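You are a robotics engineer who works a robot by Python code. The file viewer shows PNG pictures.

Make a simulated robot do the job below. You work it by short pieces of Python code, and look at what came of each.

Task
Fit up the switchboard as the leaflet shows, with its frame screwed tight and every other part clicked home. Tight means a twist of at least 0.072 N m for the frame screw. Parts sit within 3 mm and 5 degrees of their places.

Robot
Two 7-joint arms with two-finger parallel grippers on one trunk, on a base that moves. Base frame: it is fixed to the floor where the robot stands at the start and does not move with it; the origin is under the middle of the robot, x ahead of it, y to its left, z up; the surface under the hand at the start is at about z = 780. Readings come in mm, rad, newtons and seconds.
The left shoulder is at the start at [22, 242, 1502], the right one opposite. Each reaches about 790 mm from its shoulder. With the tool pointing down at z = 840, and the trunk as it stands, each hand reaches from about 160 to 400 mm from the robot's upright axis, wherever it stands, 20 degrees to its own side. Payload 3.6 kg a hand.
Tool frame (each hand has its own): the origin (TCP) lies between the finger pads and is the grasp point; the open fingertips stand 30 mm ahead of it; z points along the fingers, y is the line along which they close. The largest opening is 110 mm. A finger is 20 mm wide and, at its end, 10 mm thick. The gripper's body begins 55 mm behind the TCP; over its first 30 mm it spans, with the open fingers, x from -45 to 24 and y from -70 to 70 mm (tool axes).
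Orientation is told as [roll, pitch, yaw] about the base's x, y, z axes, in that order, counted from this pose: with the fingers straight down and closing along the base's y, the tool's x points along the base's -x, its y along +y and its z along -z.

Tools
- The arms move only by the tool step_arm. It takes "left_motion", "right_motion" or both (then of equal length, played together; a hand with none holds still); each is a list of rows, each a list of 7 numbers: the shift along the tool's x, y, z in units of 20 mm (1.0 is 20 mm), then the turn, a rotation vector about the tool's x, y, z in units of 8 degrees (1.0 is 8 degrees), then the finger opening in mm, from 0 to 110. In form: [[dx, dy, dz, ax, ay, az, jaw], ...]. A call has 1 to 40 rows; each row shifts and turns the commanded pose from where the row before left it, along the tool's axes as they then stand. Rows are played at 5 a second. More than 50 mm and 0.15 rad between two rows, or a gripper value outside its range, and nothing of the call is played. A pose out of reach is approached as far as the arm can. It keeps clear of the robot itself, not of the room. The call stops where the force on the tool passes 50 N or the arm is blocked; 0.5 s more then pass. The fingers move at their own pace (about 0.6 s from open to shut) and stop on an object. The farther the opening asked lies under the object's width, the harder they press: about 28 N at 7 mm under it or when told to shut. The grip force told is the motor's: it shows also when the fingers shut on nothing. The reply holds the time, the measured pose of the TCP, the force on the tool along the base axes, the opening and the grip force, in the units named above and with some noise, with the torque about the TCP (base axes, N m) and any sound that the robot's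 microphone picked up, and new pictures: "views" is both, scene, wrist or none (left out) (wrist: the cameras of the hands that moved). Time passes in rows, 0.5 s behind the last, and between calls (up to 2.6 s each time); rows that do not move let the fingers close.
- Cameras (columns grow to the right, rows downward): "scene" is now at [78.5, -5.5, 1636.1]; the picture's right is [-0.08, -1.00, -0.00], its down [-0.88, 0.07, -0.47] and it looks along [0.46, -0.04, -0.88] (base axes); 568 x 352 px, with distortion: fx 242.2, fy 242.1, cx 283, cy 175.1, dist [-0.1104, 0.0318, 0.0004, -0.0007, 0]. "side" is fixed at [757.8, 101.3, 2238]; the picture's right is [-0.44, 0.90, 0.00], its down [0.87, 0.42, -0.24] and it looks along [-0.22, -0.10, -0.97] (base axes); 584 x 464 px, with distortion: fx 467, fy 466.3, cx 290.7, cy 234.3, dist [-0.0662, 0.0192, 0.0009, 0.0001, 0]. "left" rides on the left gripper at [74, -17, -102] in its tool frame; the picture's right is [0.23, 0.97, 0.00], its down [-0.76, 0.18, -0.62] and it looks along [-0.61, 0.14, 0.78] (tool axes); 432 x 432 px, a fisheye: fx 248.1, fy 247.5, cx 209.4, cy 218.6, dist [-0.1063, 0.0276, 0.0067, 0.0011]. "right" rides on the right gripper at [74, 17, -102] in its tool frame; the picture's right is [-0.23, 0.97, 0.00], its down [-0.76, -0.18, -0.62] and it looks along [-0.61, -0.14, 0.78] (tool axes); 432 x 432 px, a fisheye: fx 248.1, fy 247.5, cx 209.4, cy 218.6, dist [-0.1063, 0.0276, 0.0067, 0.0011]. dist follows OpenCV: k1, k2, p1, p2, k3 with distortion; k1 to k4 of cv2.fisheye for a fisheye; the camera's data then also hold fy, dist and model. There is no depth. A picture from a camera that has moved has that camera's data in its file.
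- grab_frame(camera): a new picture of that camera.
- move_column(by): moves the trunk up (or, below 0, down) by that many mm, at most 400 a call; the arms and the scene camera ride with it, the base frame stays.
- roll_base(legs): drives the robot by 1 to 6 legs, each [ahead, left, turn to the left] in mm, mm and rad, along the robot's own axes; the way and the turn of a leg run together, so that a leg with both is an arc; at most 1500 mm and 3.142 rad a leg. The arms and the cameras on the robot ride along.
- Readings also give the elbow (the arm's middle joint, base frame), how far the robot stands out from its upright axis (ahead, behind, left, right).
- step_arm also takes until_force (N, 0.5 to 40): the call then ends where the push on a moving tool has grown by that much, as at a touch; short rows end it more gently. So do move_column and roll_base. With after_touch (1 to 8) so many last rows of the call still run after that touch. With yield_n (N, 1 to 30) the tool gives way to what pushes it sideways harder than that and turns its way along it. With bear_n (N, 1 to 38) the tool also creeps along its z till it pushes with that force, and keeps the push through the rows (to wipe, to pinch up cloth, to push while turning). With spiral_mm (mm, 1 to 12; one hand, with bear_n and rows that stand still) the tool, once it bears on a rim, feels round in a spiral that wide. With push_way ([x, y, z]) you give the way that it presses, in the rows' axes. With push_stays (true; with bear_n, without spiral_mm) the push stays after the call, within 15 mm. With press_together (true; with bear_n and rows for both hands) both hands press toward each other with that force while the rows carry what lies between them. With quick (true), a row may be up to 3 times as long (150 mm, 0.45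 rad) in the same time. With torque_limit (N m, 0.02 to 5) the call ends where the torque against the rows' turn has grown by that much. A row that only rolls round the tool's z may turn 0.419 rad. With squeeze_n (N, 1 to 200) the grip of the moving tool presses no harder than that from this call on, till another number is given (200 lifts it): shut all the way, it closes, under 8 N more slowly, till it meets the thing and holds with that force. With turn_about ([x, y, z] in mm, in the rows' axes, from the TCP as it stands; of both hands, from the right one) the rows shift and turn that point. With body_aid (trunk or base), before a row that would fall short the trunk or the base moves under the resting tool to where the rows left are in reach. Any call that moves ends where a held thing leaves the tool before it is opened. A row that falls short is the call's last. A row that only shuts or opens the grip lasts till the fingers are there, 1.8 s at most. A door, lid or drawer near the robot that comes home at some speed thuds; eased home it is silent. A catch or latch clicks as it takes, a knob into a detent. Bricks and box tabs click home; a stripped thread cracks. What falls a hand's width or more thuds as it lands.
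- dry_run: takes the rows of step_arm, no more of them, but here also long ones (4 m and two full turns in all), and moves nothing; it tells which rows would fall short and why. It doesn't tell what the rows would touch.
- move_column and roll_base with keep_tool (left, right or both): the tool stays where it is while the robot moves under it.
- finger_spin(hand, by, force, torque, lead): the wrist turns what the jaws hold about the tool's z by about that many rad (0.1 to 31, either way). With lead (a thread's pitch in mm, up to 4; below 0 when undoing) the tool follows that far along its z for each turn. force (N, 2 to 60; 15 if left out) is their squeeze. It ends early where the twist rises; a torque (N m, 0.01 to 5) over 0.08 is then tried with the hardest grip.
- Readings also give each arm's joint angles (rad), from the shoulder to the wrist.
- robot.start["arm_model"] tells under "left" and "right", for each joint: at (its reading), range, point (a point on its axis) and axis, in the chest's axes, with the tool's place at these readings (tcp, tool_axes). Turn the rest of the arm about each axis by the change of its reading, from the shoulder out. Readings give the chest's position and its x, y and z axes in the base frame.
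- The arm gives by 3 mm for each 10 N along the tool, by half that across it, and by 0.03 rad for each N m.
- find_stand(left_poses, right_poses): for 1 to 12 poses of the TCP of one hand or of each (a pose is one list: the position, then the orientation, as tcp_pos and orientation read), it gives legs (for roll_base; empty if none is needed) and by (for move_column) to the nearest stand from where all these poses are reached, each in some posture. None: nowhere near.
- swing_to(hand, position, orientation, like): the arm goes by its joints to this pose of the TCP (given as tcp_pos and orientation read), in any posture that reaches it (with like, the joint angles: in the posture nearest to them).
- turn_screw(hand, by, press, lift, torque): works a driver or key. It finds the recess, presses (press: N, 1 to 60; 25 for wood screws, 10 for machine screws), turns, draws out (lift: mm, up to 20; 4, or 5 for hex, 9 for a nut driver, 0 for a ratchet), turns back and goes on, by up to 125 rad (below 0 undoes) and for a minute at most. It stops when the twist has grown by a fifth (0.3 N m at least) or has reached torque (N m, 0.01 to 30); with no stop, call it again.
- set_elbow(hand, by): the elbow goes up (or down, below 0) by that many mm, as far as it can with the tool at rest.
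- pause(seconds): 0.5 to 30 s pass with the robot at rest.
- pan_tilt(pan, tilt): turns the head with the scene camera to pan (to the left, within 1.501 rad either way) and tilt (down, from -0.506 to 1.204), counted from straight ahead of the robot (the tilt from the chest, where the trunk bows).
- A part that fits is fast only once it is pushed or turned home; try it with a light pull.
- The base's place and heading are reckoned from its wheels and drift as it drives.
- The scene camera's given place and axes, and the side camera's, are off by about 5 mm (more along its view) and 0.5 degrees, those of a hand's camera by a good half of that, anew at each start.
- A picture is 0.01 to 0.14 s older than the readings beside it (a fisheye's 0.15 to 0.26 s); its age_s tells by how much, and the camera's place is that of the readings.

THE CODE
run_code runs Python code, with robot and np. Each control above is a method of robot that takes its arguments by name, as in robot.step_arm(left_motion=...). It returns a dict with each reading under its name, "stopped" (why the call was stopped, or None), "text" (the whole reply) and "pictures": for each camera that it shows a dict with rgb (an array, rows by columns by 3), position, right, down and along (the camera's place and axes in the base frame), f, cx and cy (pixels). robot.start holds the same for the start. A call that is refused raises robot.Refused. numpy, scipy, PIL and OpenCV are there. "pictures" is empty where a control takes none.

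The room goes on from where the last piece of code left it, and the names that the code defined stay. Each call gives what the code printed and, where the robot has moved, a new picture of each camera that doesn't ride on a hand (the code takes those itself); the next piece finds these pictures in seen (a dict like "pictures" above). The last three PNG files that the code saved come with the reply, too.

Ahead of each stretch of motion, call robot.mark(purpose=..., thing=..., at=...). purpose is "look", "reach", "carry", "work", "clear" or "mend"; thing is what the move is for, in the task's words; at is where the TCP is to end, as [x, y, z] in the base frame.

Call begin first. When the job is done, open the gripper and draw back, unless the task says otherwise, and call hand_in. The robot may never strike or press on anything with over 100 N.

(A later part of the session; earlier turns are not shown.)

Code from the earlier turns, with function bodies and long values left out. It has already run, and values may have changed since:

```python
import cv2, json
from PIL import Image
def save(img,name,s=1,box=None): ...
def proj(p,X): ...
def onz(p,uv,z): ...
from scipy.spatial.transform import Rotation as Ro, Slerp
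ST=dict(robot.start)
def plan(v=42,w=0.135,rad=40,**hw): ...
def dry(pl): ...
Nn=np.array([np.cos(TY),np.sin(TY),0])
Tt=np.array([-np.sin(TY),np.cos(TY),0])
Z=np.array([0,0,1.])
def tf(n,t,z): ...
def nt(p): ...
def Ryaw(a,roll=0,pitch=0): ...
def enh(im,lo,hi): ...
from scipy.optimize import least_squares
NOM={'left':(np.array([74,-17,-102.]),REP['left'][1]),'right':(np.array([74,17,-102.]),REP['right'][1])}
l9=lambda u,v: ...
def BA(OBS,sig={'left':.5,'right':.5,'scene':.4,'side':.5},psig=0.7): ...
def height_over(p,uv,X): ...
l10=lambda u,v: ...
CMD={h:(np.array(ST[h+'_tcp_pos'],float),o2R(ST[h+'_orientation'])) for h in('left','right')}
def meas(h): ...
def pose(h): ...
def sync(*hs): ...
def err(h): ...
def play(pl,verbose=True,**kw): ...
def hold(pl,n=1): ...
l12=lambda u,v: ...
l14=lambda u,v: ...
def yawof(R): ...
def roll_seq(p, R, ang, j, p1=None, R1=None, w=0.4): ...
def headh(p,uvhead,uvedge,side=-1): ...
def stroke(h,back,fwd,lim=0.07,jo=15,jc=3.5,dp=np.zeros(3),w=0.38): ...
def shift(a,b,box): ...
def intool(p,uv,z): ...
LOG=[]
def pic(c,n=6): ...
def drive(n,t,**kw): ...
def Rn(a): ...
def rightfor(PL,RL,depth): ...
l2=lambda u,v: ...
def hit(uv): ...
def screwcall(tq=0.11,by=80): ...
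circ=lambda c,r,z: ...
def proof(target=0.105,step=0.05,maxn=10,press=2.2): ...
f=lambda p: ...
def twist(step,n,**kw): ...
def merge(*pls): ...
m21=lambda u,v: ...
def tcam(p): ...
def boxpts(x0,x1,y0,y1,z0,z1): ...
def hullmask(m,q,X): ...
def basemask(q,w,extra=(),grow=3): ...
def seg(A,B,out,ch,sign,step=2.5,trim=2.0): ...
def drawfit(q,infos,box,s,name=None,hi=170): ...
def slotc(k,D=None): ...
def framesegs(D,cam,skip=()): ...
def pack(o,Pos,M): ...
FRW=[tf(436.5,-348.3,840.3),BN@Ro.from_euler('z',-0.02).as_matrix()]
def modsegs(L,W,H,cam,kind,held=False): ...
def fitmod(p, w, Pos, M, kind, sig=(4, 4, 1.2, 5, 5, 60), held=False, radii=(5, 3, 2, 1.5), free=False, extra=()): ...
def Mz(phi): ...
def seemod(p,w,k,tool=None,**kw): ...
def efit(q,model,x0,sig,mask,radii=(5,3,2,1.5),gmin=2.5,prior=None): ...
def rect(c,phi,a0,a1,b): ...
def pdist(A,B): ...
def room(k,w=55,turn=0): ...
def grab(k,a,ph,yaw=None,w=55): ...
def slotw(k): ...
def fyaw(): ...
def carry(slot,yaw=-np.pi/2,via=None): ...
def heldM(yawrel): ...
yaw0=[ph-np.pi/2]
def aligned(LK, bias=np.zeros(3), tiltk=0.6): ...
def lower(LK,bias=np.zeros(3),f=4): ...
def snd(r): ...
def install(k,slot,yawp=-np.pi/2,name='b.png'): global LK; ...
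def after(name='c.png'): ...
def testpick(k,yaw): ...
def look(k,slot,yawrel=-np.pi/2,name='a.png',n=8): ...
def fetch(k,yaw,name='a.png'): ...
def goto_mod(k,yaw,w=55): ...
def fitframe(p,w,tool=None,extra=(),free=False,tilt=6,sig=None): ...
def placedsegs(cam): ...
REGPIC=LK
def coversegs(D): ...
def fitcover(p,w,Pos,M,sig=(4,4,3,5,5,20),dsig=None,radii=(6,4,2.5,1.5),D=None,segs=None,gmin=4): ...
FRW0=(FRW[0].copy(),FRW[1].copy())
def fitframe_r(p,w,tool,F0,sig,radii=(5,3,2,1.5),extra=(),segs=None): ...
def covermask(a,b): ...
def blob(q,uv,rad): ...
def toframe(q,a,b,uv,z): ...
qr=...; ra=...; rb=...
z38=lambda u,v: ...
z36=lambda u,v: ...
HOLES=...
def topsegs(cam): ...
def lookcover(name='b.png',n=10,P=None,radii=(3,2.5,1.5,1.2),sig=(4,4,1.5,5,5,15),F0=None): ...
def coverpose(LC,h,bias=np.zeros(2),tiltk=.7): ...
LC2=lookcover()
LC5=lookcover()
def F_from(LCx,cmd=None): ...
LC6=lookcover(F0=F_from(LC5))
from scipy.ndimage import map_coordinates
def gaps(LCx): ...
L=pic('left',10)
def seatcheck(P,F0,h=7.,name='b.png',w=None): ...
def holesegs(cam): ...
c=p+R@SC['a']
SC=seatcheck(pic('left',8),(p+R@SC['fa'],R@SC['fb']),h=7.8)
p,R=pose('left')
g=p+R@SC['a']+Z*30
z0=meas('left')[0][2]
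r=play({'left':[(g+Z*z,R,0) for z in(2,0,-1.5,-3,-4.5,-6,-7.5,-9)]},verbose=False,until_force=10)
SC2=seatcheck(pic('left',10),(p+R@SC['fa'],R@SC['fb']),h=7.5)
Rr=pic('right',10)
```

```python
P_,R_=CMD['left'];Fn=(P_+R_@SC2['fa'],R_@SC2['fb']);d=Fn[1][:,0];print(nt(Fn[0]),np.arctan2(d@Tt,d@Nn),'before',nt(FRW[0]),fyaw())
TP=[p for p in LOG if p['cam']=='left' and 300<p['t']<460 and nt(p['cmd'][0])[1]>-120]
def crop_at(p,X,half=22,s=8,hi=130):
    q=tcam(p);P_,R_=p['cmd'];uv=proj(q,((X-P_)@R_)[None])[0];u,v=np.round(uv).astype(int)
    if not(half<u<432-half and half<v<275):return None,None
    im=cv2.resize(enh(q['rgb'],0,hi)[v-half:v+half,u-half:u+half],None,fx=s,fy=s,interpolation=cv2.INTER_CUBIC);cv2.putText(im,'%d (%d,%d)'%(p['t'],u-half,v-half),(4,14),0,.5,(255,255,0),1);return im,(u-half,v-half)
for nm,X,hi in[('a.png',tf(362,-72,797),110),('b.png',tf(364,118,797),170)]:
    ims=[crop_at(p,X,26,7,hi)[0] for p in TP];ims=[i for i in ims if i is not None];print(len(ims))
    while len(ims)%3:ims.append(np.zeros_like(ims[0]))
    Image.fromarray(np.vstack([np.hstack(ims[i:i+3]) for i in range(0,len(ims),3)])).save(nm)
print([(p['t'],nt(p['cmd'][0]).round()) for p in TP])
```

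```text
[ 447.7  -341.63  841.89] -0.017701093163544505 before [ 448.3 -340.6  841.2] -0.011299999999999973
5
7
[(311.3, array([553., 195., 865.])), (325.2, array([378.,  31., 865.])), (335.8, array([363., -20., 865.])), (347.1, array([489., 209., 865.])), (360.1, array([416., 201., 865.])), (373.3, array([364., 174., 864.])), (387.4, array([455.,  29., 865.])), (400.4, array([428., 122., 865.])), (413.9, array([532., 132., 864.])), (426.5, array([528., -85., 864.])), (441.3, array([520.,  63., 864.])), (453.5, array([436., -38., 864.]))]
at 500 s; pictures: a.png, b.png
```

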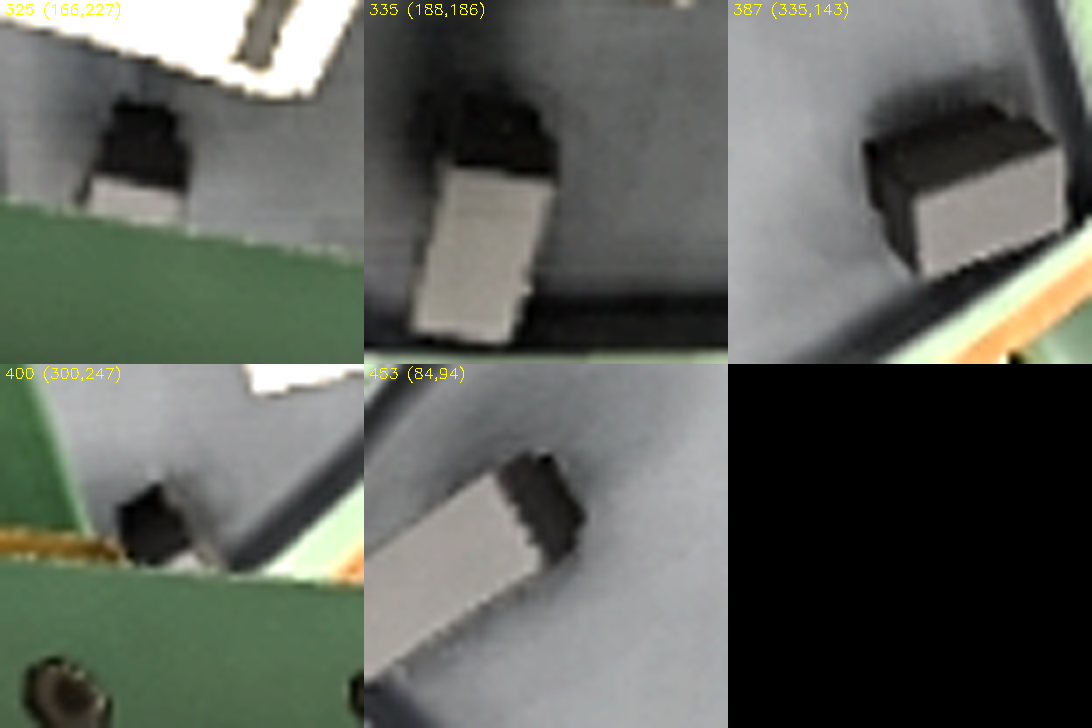

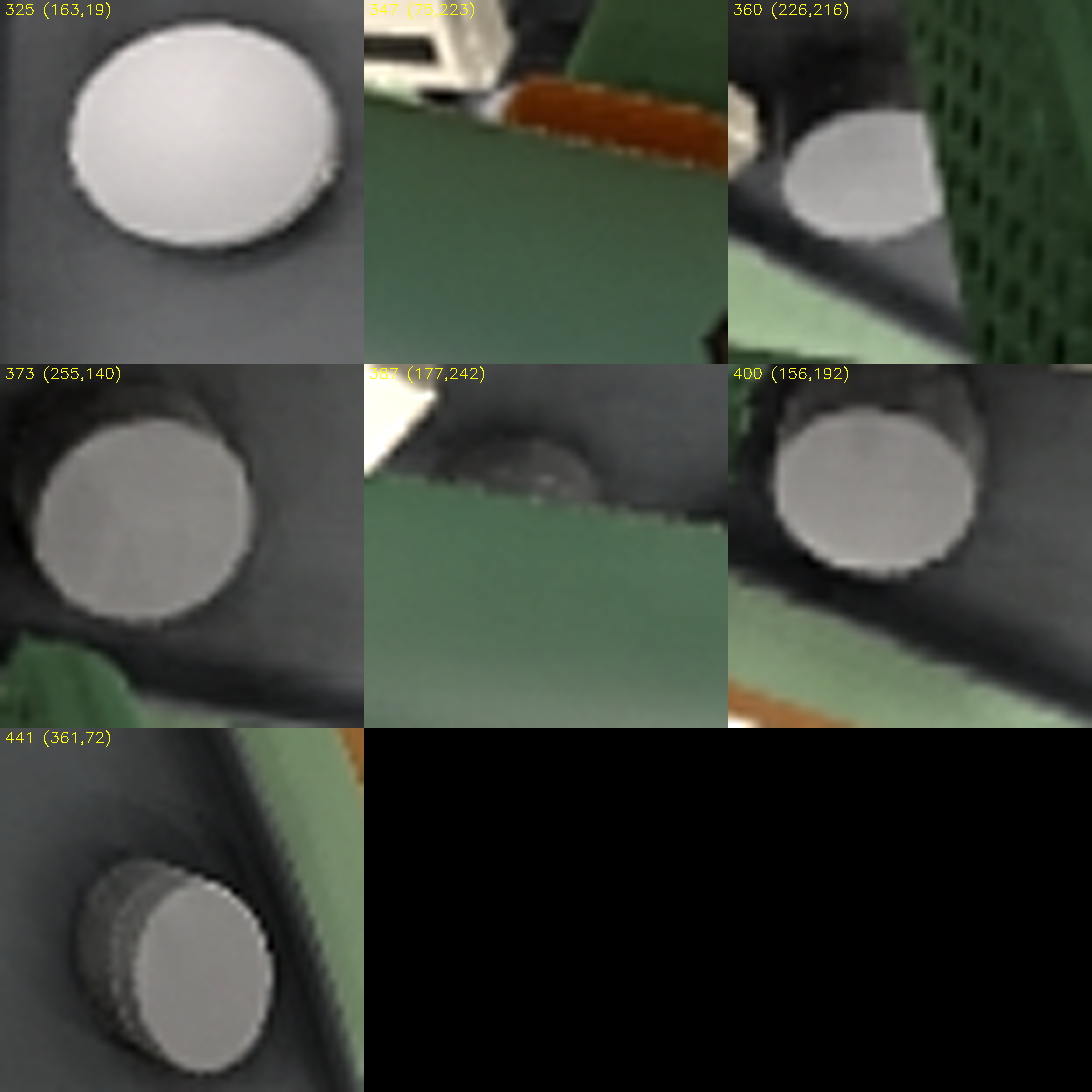

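```python
def pt(t):return [p for p in TP if abs(p['t']-t)<1.2][0]
def wproj(p,X):
    P_,R_=p['cmd'];return proj(p.setdefault('_q',None) or p.__setitem__('_q',tcam(p)) or p['_q'],(np.atleast_2d(X)-P_)@R_)
obs=[(335.8,(188,186),[(81,168),(189,179),(149,343),(49,331)],[0,1,2,3]),(387.4,(335,143),[(193,277),(185,196),(331,147),(335,223)],[0,1,2,3]),(453.5,(84,94),[(130,108),(182,202)],[0,1])]
def carr(x):
    c=tf(x[0],x[1],x[2]);M=Mz(x[3]);L,W=x[4],x[5]
    return np.array([c+M@[s*L/2,e*W/2,0] for s,e in[(1,1),(1,-1),(-1,-1),(-1,1)]])
def res_(x):return np.concatenate([(wproj(pt(t),carr(x)[idx])-(np.array(o)+(np.array(uv)+.5)/7-.5)).ravel() for t,o,uv,idx in obs])
s=least_squares(res_,[362,-72,805,1.25,26,12]);print(s.x,np.abs(s.fun).max());CARX=s.x
# knob
def knobfit(ps,x0):
    x=np.array(x0,float);an=np.linspace(0,2*np.pi,40,endpoint=False);E=np.c_[np.cos(an),np.sin(an),0*an]
    for rad in(6,3,1.5):
        T=[]
        for p in ps:
            X=tf(*x[:3])+E*x[3];uv=wproj(p,X);nn=wproj(p,X+E*.5)-uv;nn/=np.linalg.norm(nn,axis=1)[:,None];ss=np.arange(-rad-1,rad+1.01,.125)
            Pp=uv[:,None]+nn[:,None]*ss[None,:,None];pr=map_coordinates(p['_q']['ch']['L'],[Pp[...,1],Pp[...,0]],order=3);g=pr[:,:-8]-pr[:,8:]
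            T.append((uv+nn*ss[4:-4][g.argmax(1)][:,None],nn))
        s=least_squares(lambda y:np.concatenate([np.sum((wproj(p,tf(*y[:3])+E*y[3])-tg)*nn,1) for p,(tg,nn) in zip(ps,T)]),x,loss='cauchy',f_scale=.5);x=s.x
    return x,np.median(np.abs(s.fun))
KX,md=knobfit([pt(t) for t in(325.2,373.3,400.4,441.3)],[364,118,801,12.3]);print(KX,md)
ims=[]
for t in(335.8,387.4,453.5):
    p=pt(t);im,o=crop_at(p,tf(*CARX[:3])-Z*8,22,12,80)
    for dz,col in[(0,(0,255,0)),(-8,(255,255,0)),(-16,(255,0,255)),(-24,(255,0,0))]:
        for u,v in wproj(p,carr(CARX)+Z*dz):cv2.circle(im,(int((u-o[0]+.5)*12),int((v-o[1]+.5)*12)),2,col,-1)
    ims.append(im)
p=pt(441.3);im,o=crop_at(p,tf(*KX[:3])-Z*8,22,12,150);an=np.linspace(0,2*np.pi,40,endpoint=False);E=np.c_[np.cos(an),np.sin(an),0*an]
for dz,col in[(0,(0,255,0)),(-8,(255,255,0)),(-16,(255,0,255))]:
    for u,v in wproj(p,tf(*KX[:3])+E*KX[3]+Z*dz):cv2.circle(im,(int((u-o[0]+.5)*12),int((v-o[1]+.5)*12)),1,col,-1)
ims.append(im);Image.fromarray(np.vstack([np.hstack(ims[:2]),np.hstack(ims[2:])])).save('a.png')
```

```text
[353.1  -81.3  799.68   1.27  25.63  12.87] 1.90296573455052
[367.64 124.37 800.41  12.43] 0.47256812753469035
at 500 s; pictures: a.png
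```

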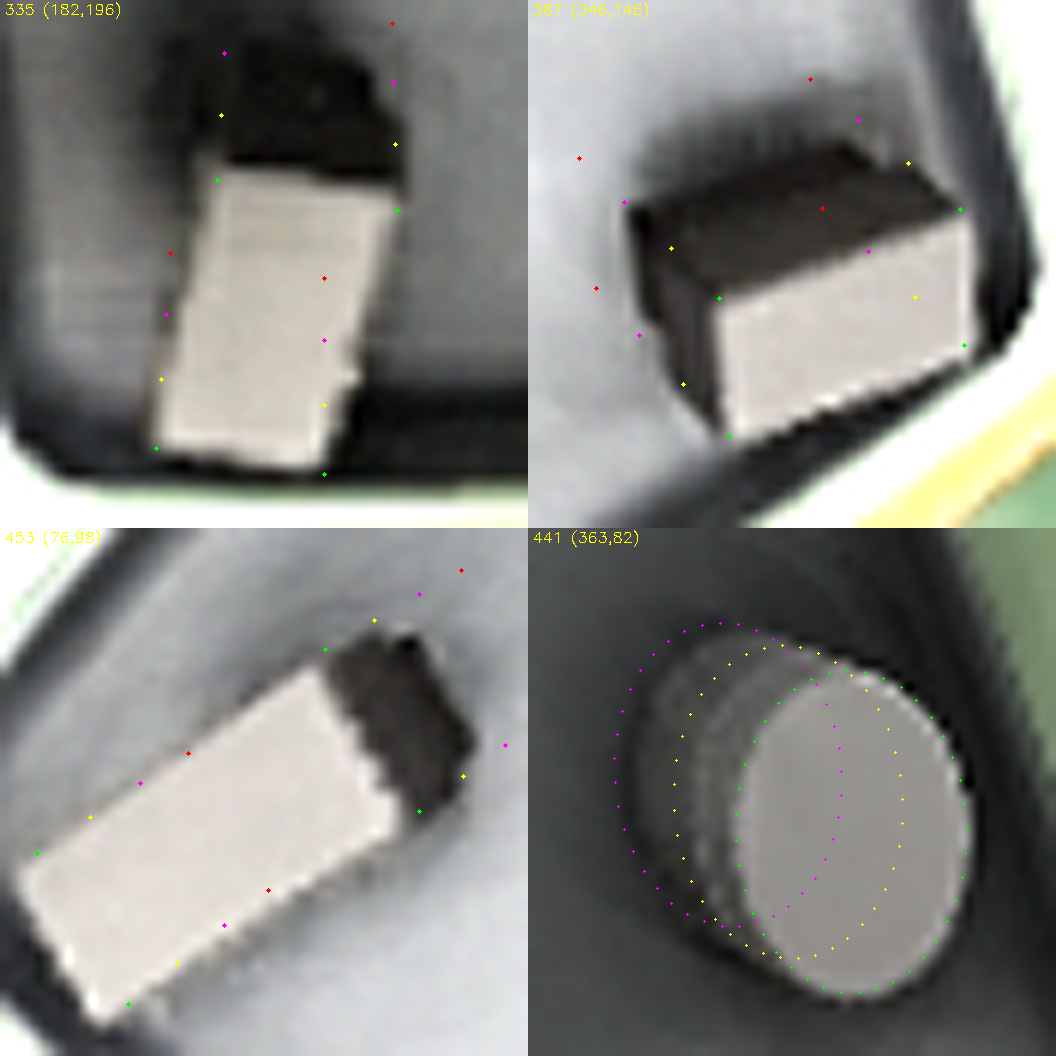

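```python
def wview(p,z,n0,n1,t0,t1,s):
    nn,tt=np.meshgrid(np.arange(n1,n0,-1/s),np.arange(t1,t0,-1/s),indexing='ij');X=nn.reshape(-1,1)*tf(1,0,0)+tt.reshape(-1,1)*tf(0,1,0)+Z*z
    uv=wproj(p,X).astype(np.float32).reshape(*nn.shape,2);im=cv2.remap(enh(p['_q']['rgb'],0,130),uv[...,0],uv[...,1],cv2.INTER_CUBIC)
    for n in np.arange(np.ceil(n0/10)*10,n1,10):
        cv2.putText(im,str(int(n)),(2,int((n1-n)*s)+4),0,.35,(255,255,0),1)
        for t in np.arange(np.ceil(t0/10)*10,t1,10):cv2.circle(im,(int((t1-t)*s),int((n1-n)*s)),1,(255,0,255),-1)
    cv2.putText(im,'%d z%d'%(p['t'],z),(40,14),0,.5,(255,255,0),1);return im
rows=[np.hstack([wview(pt(t),z,320,380,-120,-50,5.5) for t in(335.8,387.4,453.5)]) for z in(785,790,795)]
Image.fromarray(np.vstack(rows)).save('a.png')
print([nt(pt(t)['cmd'][0]+pt(t)['cmd'][1]@NOM['left'][0]) for t in(335.8,387.4,453.5)])
S=pic('scene',16);print(nt(onz(S,(100,45),900)))
save(S['rgb'].astype(np.uint8),'b.png',7,(0,60,145,145))
```

```text
[array([370.33,  55.98, 967.  ]), array([511.32, -20.97, 967.  ]), array([378.62,  10.87, 966.  ])]
[[1006.25  257.86  900.  ]]
at 500 s; pictures: a.png, b.png
```

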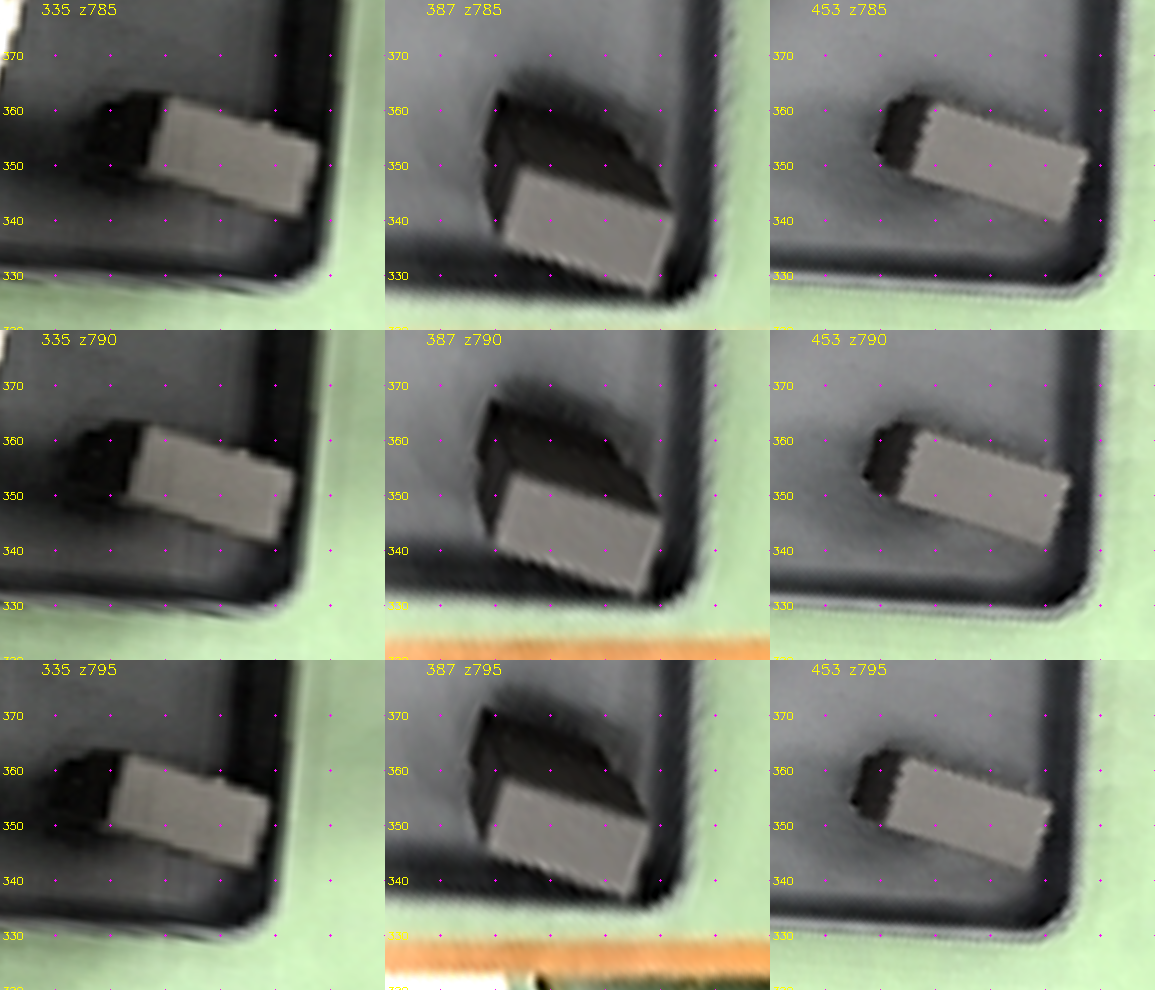

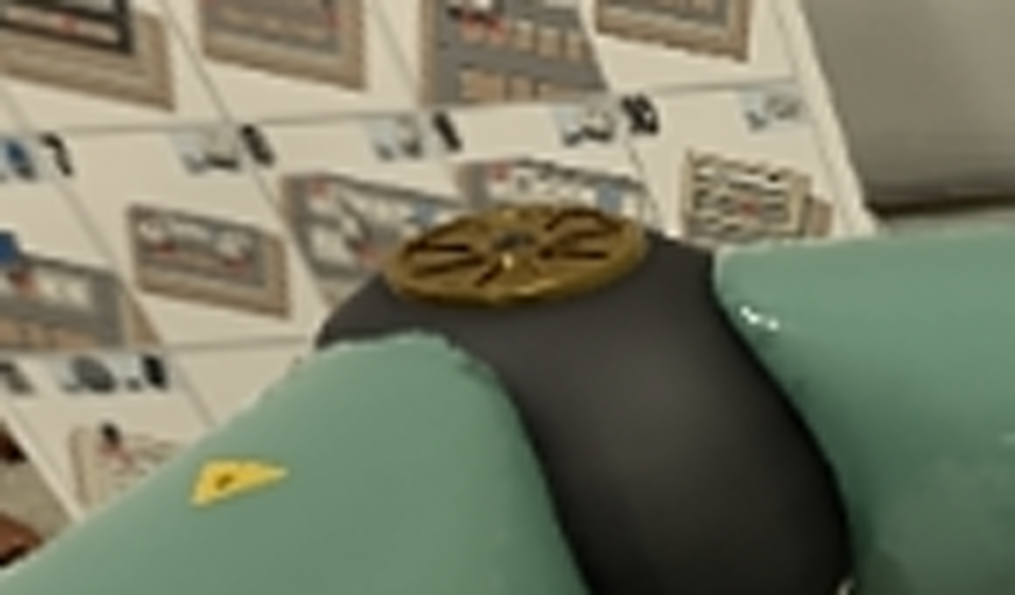

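```python
FRW[0]=tf(448.0,-341.2,841.2);FRW[1]=Mz(-.0145)
def newf(X):return FRW[0]+FRW[1]@FRW0[1].T@(X-FRW0[0])
CARP=newf(tf(CARX[0],CARX[1],800.5));CARPH=CARX[3]+.0145;KNP=newf(tf(KX[0],KX[1],800.));print(nt(CARP),nt(KNP))
p,R=pose('left');yk=CARPH-np.pi/2;hv=CARP+Z*50;y0=yaw0[0]
up=np.array([p[0],p[1],908.]);mid=up+(hv-up)*.62;mid[2]=899
pl=plan(v=40,w=.145,rad=20,left=[(up,R,6),(mid,Ryaw(y0+(yk-y0)*.62),30),(hv+Z*12,Ryaw(yk),36),(hv,Ryaw(yk),36)]);hold(pl,3)
tst={'left':pl['left']+[(CARP+Z*23,Ryaw(yk),34)]};print(dry(tst),len(pl['left']))
assert dry(tst)=='every row is in reach'
robot.mark(purpose='reach',thing='fuse carrier',at=(CARP+Z*24.5).tolist())
r=play(pl,verbose=False);print(r['stopped'],snd(r),nt(meas('left')[0]),*err('left'));yaw0[0]=yk
PC=pic('left',12);q=tcam(PC);P_,R_=CMD['left']
box=(165,105,275,215);s=9;im=cv2.resize(enh(q['rgb'],0,130)[box[1]:box[3],box[0]:box[2]],None,fx=s,fy=s,interpolation=cv2.INTER_CUBIC)
for u,v in proj(q,(carr([*nt(CARP),CARPH,26,13])-P_)@R_):cv2.circle(im,(int((u-box[0]+.5)*s),int((v-box[1]+.5)*s)),2,(0,255,0),-1)
Image.fromarray(im).save('a.png')
```

```text
[360.26 -76.84 800.5 ] [371.82 129.01 800.  ]
every row is in reach 15
None [] [359.64 -77.41 848.8 ] [-0.62 -0.57 -1.7 ] [-3.44 -1.08 -5.75]
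at 503 s; pictures: scene, side, a.png
```

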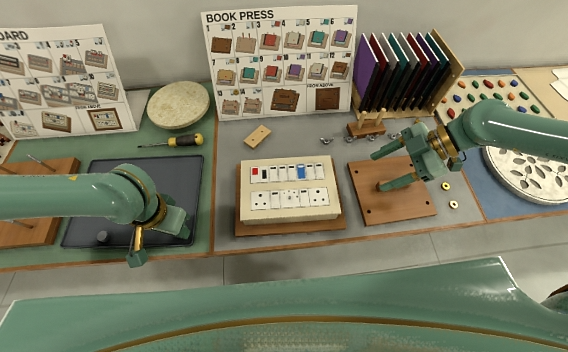

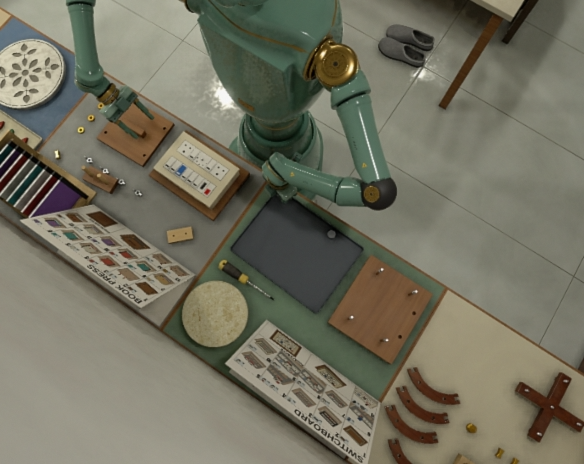

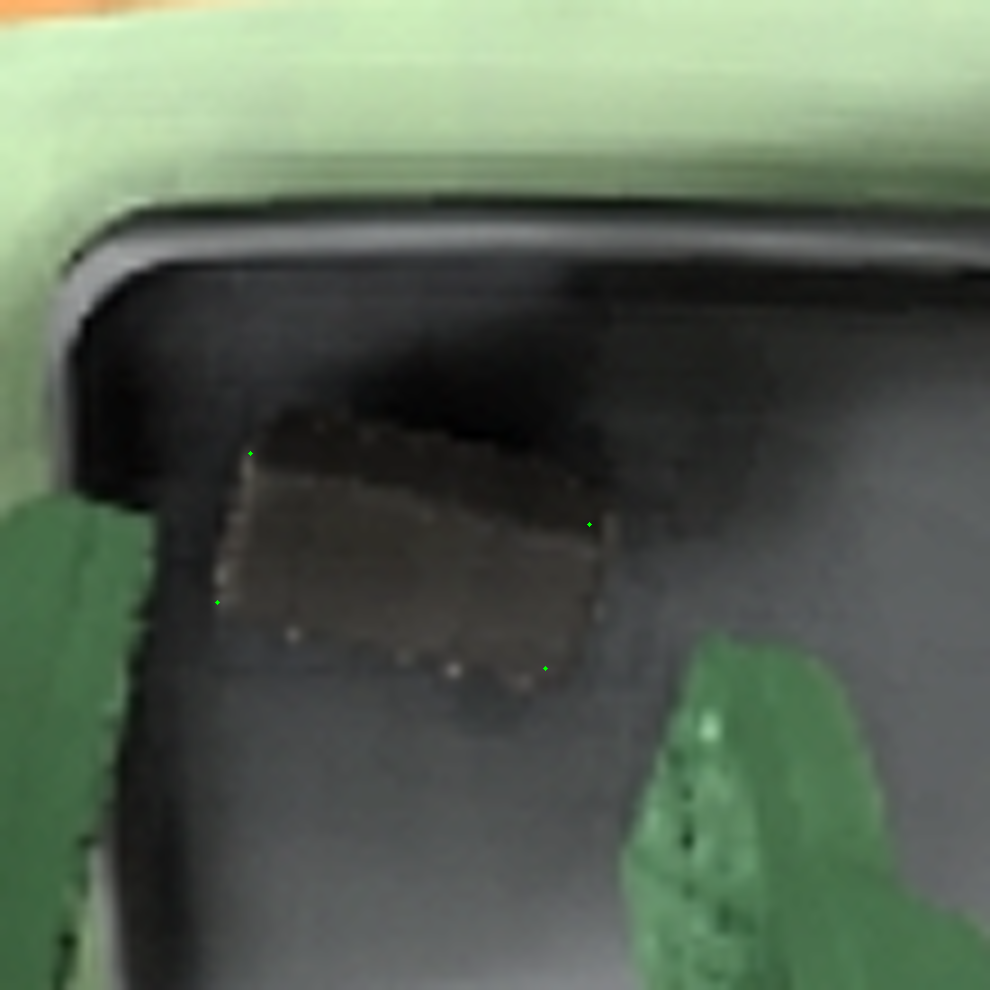

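```python
PC=pic('left',24);q=tcam(PC);P_,R_=CMD['left']
def capsegs(L,W,H,nearsign=1):
    o=[]
    for s in(1,-1):
        o+=[([s*L/2,u*W/2,0],[0,1,0],[s,0,0],'RB',-1) for u in np.linspace(-.75,.75,7)]
        o+=[([u*L/2,s*W/2,0],[1,0,0],[0,s,0],'L' if s==nearsign else 'RB',-1) for u in np.linspace(-.85,.85,14)]
    return o
Pos=R_.T@(CARP+tf(1,1,0)-P_);M=R_.T@Mz(CARPH);ns=int(np.sign((M.T@(q['position']-Pos))[1]));print(ns)
def model(x):
    b=M@Ro.from_rotvec([0,0,x[3]/1000]).as_matrix();return pack(capsegs(x[4],x[5],8,ns),Pos+M@x[:3],b)
x,inf=efit(q,model,np.array([0,0,0,0,26,13.]),[3,3,.01,60,2,2],basemask(q,36),(3,2,1.5),gmin=1.5)
c=P_+R_@(Pos+M@x[:3]);ph=CARPH+x[3]/1000;print(nt(c),ph,x,inf['n'],inf['mad'])
f=q['rgb'].astype(float);im=np.clip((f-5)/55*255,0,255).astype(np.uint8);box=(180,135,245,195);s=14
im=cv2.resize(im[box[1]:box[3],box[0]:box[2]],None,fx=s,fy=s,interpolation=cv2.INTER_CUBIC)
b=M@Ro.from_rotvec([0,0,x[3]/1000]).as_matrix();a=Pos+M@x[:3]
for X,col in[(boxpts(-x[4]/2,x[4]/2,-x[5]/2,x[5]/2,0,0),(0,255,0)),(boxpts(-x[4]/2,x[4]/2,-x[5]/2,x[5]/2,-8,-8),(255,255,0)),(boxpts(-12,12,-5,5,-16.5,-16.5),(255,0,255))]:
    for u,v in proj(q,X@b.T+a):cv2.circle(im,(int((u-box[0]+.5)*s),int((v-box[1]+.5)*s)),2,col,-1)
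Image.fromarray(im).save('a.png')
```

```text
1
[361.43 -77.67 800.5 ] 1.260033194791624 [ -1.71  -0.68   0.   -28.51  26.38  13.74] 24 0.2344585427520513
at 503 s; pictures: a.png
```

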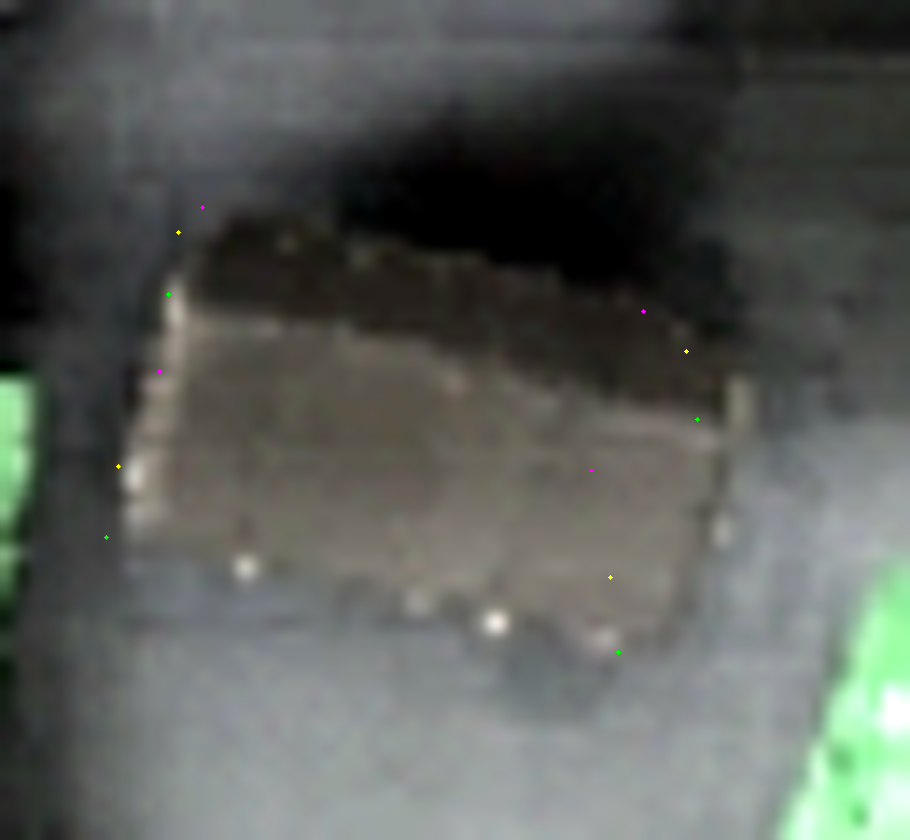

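```python
uvs=np.array(box[:2])+(np.array([(174,300),(722,425),(660,655),(125,530)])+.5)/14-.5
Fw=(R_.T@(tf(0,0,801.5)-P_),R_.T@Mz(0));C=np.array([toframe(q,*Fw,uv,0) for uv in uvs]);d=(C[1]-C[0]+C[2]-C[3])/2
cc=C.mean(0);ph=np.arctan2(d[1],d[0]);print(cc,ph,np.linalg.norm(d),np.linalg.norm(C[3]-C[0]+C[2]-C[1])/2)
ph=(ph+1.285)/2;yk=ph-np.pi/2;Rk=Ryaw(yk);g=tf(cc[0],cc[1],801.5)+Z*24.8
robot.mark(purpose='reach',thing='fuse carrier',at=g.tolist())
r=play({'left':[(g+Z*z,Rk,35) for z in(19,12,6,2,0)]+[(g,Rk,35),(g,Rk,16)]},verbose=False);yaw0[0]=yk
print(r['stopped'],snd(r),'grip',ST['left_grip_width'],ST['left_grip_force'],nt(ST['left_ft_force']),*err('left'))
PC2=pic('left',24);q=tcam(PC2);f=q['rgb'].astype(float);im=np.clip((f-5)/70*255,0,255).astype(np.uint8);box=(175,145,255,215);s=13
im=cv2.resize(im[box[1]:box[3],box[0]:box[2]],None,fx=s,fy=s,interpolation=cv2.INTER_CUBIC)
for X,col in[(boxpts(-6.7,6.7,-13.3,13.3,24.8,24.8),(0,255,0)),(boxpts(-6.7,6.7,-13.3,13.3,32.8,32.8),(255,255,0)),(boxpts(-5,5,-12,12,42,42),(255,0,255))]:
    for u,v in proj(q,X):cv2.circle(im,(int((u-box[0]+.5)*s),int((v-box[1]+.5)*s)),2,col,-1)
Image.fromarray(im).save('a.png')
```

```text
[361.1 -76.5   0. ] 1.2602710566905806 27.27973752499189 13.057143014101296
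None [] grip 26.9 28.2 [ 0.83 -0.19  0.8 ] [-0.5   2.36 -1.  ] [-2.87  0.89 -3.84]
at 505 s; pictures: scene, side, a.png
```

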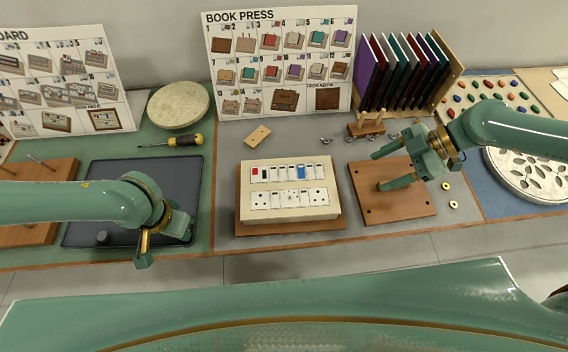

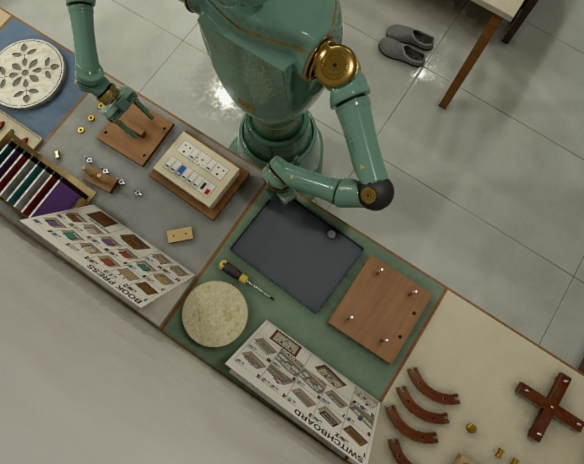

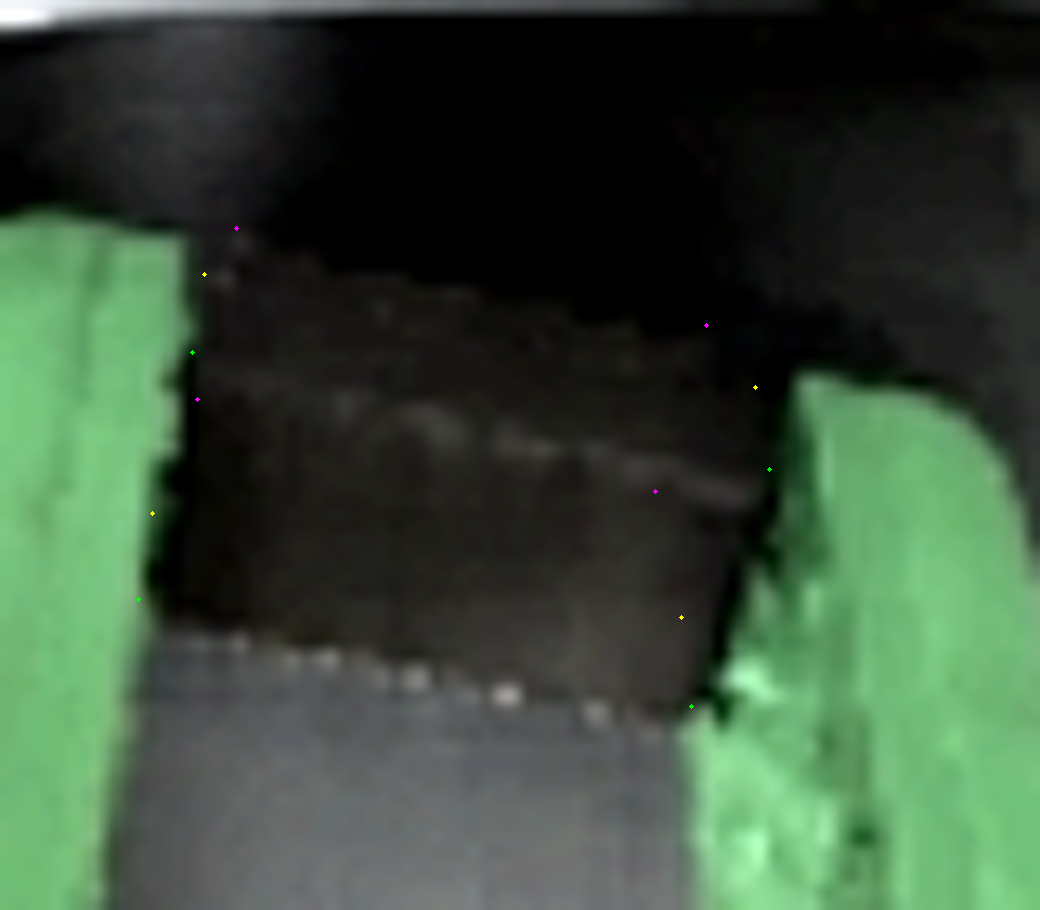

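```python
p,R=pose('left');ys=fyaw()-np.pi/2;Rs=Ryaw(ys);hv=slotw('T2')+Z*(8.4+42+10)+Rs@[.8,0,0];y0=yaw0[0]
up=np.array([p[0],p[1],880.]);mid=up+(hv-up)*.55;mid[2]=914
pl=plan(v=36,w=.145,rad=22,left=[(up,R,16),(mid,Ryaw(y0+(ys-y0)*.6),16),(hv+Z*8,Rs,16),(hv,Rs,16)]);hold(pl,3);print(dry(pl),len(pl['left']))
robot.mark(purpose='carry',thing='fuse carrier',at=(slotw('T2')+Z*41.5).tolist())
r=play(pl,verbose=False);print(r['stopped'],snd(r),ST['left_grip_width'],*err('left'));yaw0[0]=ys
PC3=pic('left',20);q=tcam(PC3)
save(enh(q['rgb'],0,220),'a.png',3.6,(70,10,400,280))
im=np.clip((q['rgb'].astype(float)/255)**.6*290,0,255).astype(np.uint8);box=(175,125,255,210);s=12
Image.fromarray(cv2.resize(im[box[1]:box[3],box[0]:box[2]],None,fx=s,fy=s,interpolation=cv2.INTER_CUBIC)).save('b.png')
Rr=pic('right',12);save(Rr['rgb'].astype(np.uint8),'c.png',10,(160,160,260,240))
```

```text
every row is in reach 16
None [] 26.9 [-1.2   0.45 -1.6 ] [ 0.99 -1.01 -0.7 ]
at 508 s; pictures: scene, side, a.png, b.png, c.png
```

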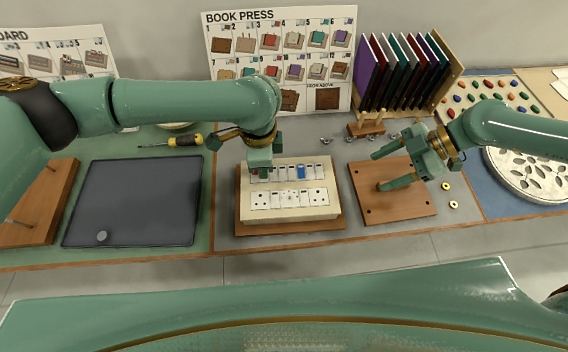

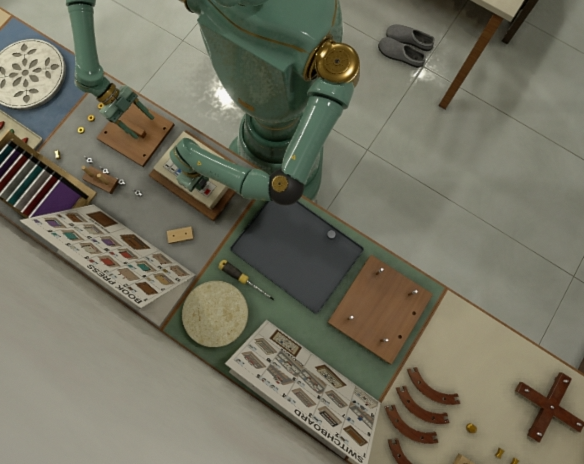

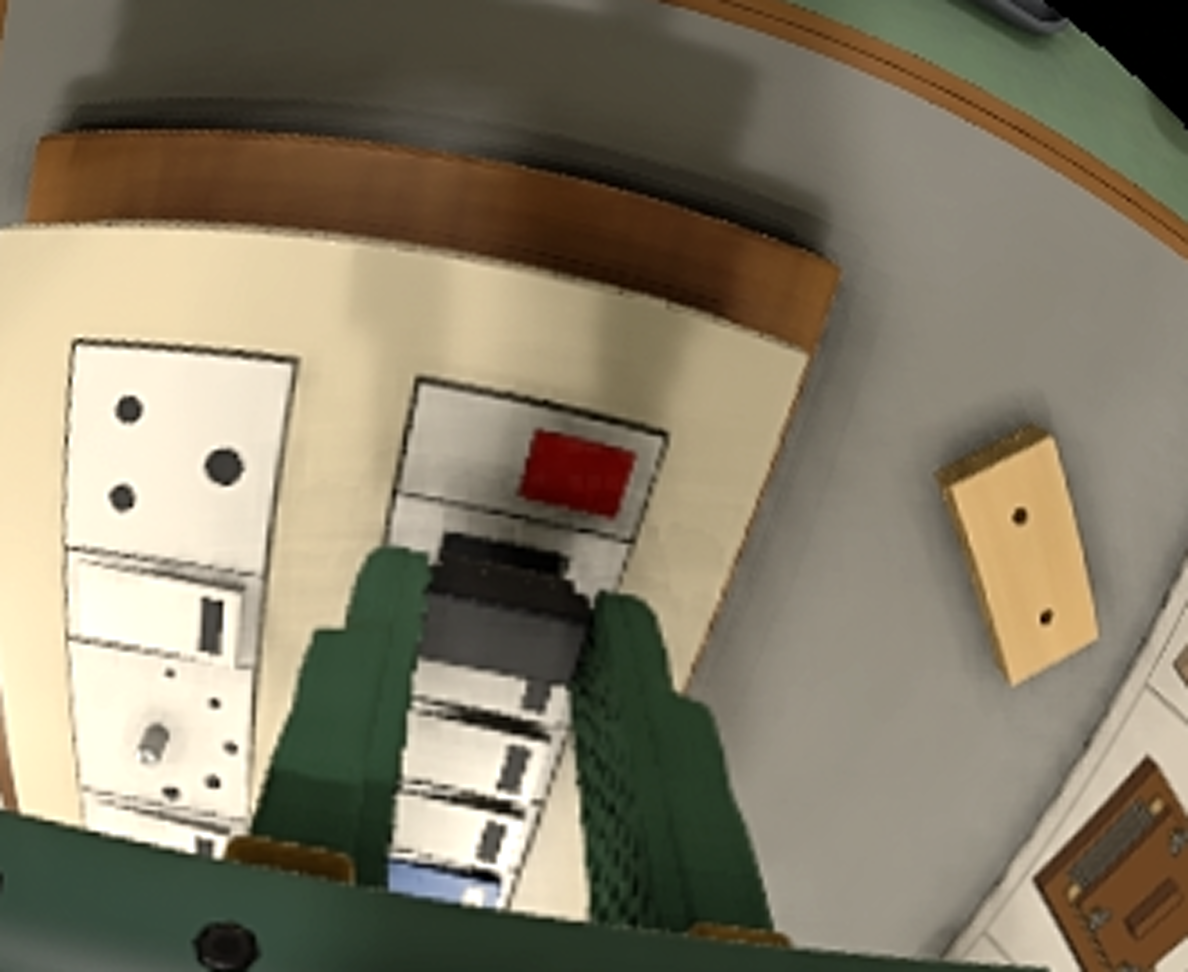

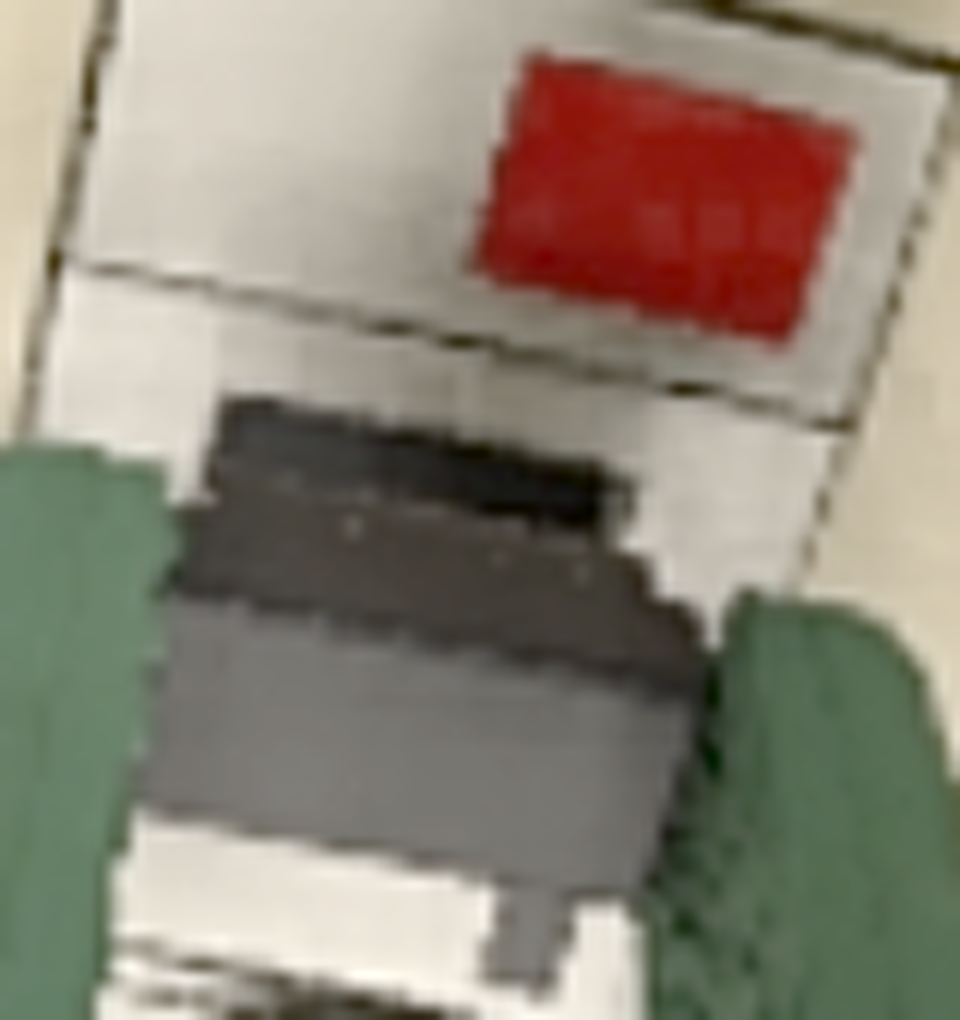

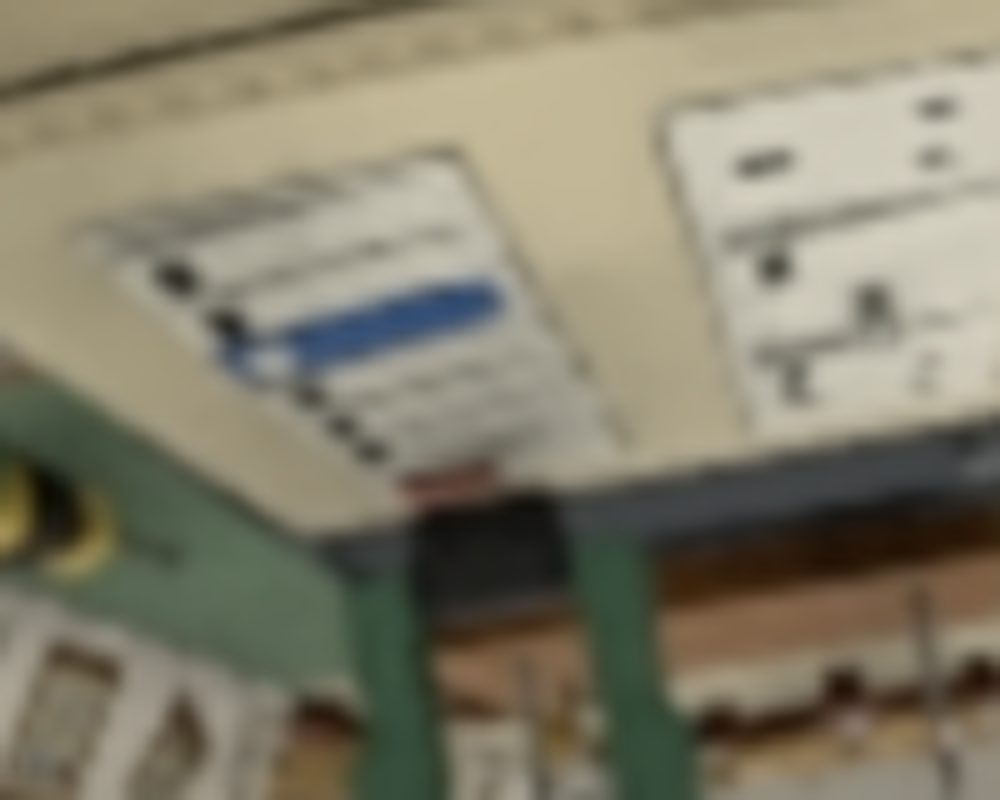

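```python
def rectsegs(cx,cy,L,W,z,sg,sides=((0,1),(0,-1),(1,1),(1,-1)),f=.8):
    o=[]
    for ax,s in sides:
        e=np.eye(3)[ax]*s;t=np.eye(3)[1-ax];h,g=(L/2,W/2) if ax==0 else(W/2,L/2)
        o+=[(np.array([cx,cy,z])+e*h+t*u*g,t,e,'L',sg) for u in np.linspace(-f,f,max(5,int(g*1.2)))]
    return o
PK=[]
for (qq,fa,fb) in[(SC2['q'],SC2['fa'],SC2['fb']),(qr,ra,rb),(tcam(REGPIC['p']),REGPIC['fa'],REGPIC['fb'])]:
    x,inf=efit(qq,lambda x:pack(rectsegs(*x,8.4,1),fa,fb),np.array([33.9,56.25,24.4,10.5]),[2,2,2,2],np.zeros((432,432),np.uint8),(3,2,1.2));print('pocket',x,inf['n'],inf['mad']);PK.append(x)
PK=np.mean(PK,0)
def finalsegs(cam):
    o=holesegs(cam)+rectsegs(*PK,8.4,1,sides=((1,1),))
    for s in(1,-1):
        for xx,e in[(11.4,-1),(56.4,1)]:o+=[(np.array([s*xx,y,8.4]),np.array([0,1.,0]),np.array([s*e,0,0.]),'L',-1) for y in np.linspace(47,87,10)]
    return o
def lookcar(P,ztop=24.3,F0=None,name='b.png'):
    w=ST['left_grip_width'];q=tcam(P);M=heldM(-np.pi/2)
    def model(x):
        return pack(rectsegs(0,0,28,x[1],0,-1,sides=((1,1),),f=.7)+[s for s in rectsegs(0,0,28,x[1],0,1,sides=((1,-1),),f=.7) if s[0][0]<4],np.array([x[0],-.2,ztop]),M)
    x,i1=efit(q,model,np.array([-.8,13.5]),[2,1],basemask(q,w,grow=1),(3,2,1.2),gmin=3);a=np.array([x[0],-.2,ztop])
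    ex=[boxpts(-14,14,-7,7,-8,0)@M.T+a,boxpts(-12,12,-5,5,-17,0)@M.T+a]
    (fa,fb),xf,i2,q=fitframe_r(P,w,P['cmd'],F0 or FRW,(3,3,1.5,5,5,10),(4,2.5,1.5,1.2),extra=ex,segs=finalsegs)
    S=fa+fb@[PK[0],PK[1],8.4];B=a+M@[0,0,-17];d=fb.T@(S-B);rot=Ro.from_matrix(fb.T@M).as_rotvec()*1000
    print('cap',x,i1['n'],round(i1['mad'],2),'| frame',xf,i2['n'],round(i2['mad'],2));print('pocket minus foot',d,'rot',rot)
    box=(80,100,280,215);s=5.8;im=drawfit(q,[i1,i2],box,s,None,hi=220)
    for X,col in[(boxpts(-PK[2]/2,PK[2]/2,-PK[3]/2,PK[3]/2,0,0)@fb.T+S,(0,255,255)),(boxpts(-12,12,-5,5,0,0)@M.T+B,(255,255,0))]:
        for u,v in proj(q,X):cv2.circle(im,(int((u-box[0]+.5)*s),int((v-box[1]+.5)*s)),2,col,-1)
    Image.fromarray(im).save(name)
    return dict(p=P,a=a,b=M,fa=fa,fb=fb,d=d,rot=rot,S=S,B=B,cmd=P['cmd'],q=q)
LF=lookcar(PC3)
for uv in[(205,465),(400,495),(640,548)]:
    uv=np.array([175,125])+(np.array(uv)+.5)/12-.5;print('foot edge in tool',[toframe(LF['q'],np.zeros(3),np.eye(3),uv,z) for z in(40.3,41.3,42.3)])
```

```text
pocket [33.95 56.52 24.59 10.73] 40 0.062386793758134794
pocket [33.99 56.42 24.7  10.61] 40 0.05964843307783681
pocket [33.99 56.35 24.67 10.62] 40 0.05042426220866815
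cap [-1.43 12.51] 27 0.18 | frame [-0.17 -0.02  0.97  0.3  -0.95  1.98] 96 0.19
pocket minus foot [-0.03  0.84 -9.68] rot [-0.3   0.95 -1.98]
foot edge in tool [array([  4.81, -12.54,  40.3 ]), array([  4.33, -12.51,  41.3 ]), array([  3.85, -12.47,  42.3 ])]
foot edge in tool [array([ 5.32, -2.07, 40.3 ]), array([ 4.84, -1.96, 41.3 ]), array([ 4.36, -1.86, 42.3 ])]
foot edge in tool [array([ 5.19, 11.18, 40.3 ]), array([ 4.71, 11.38, 41.3 ]), array([ 4.23, 11.58, 42.3 ])]
at 508 s; pictures: b.png
```

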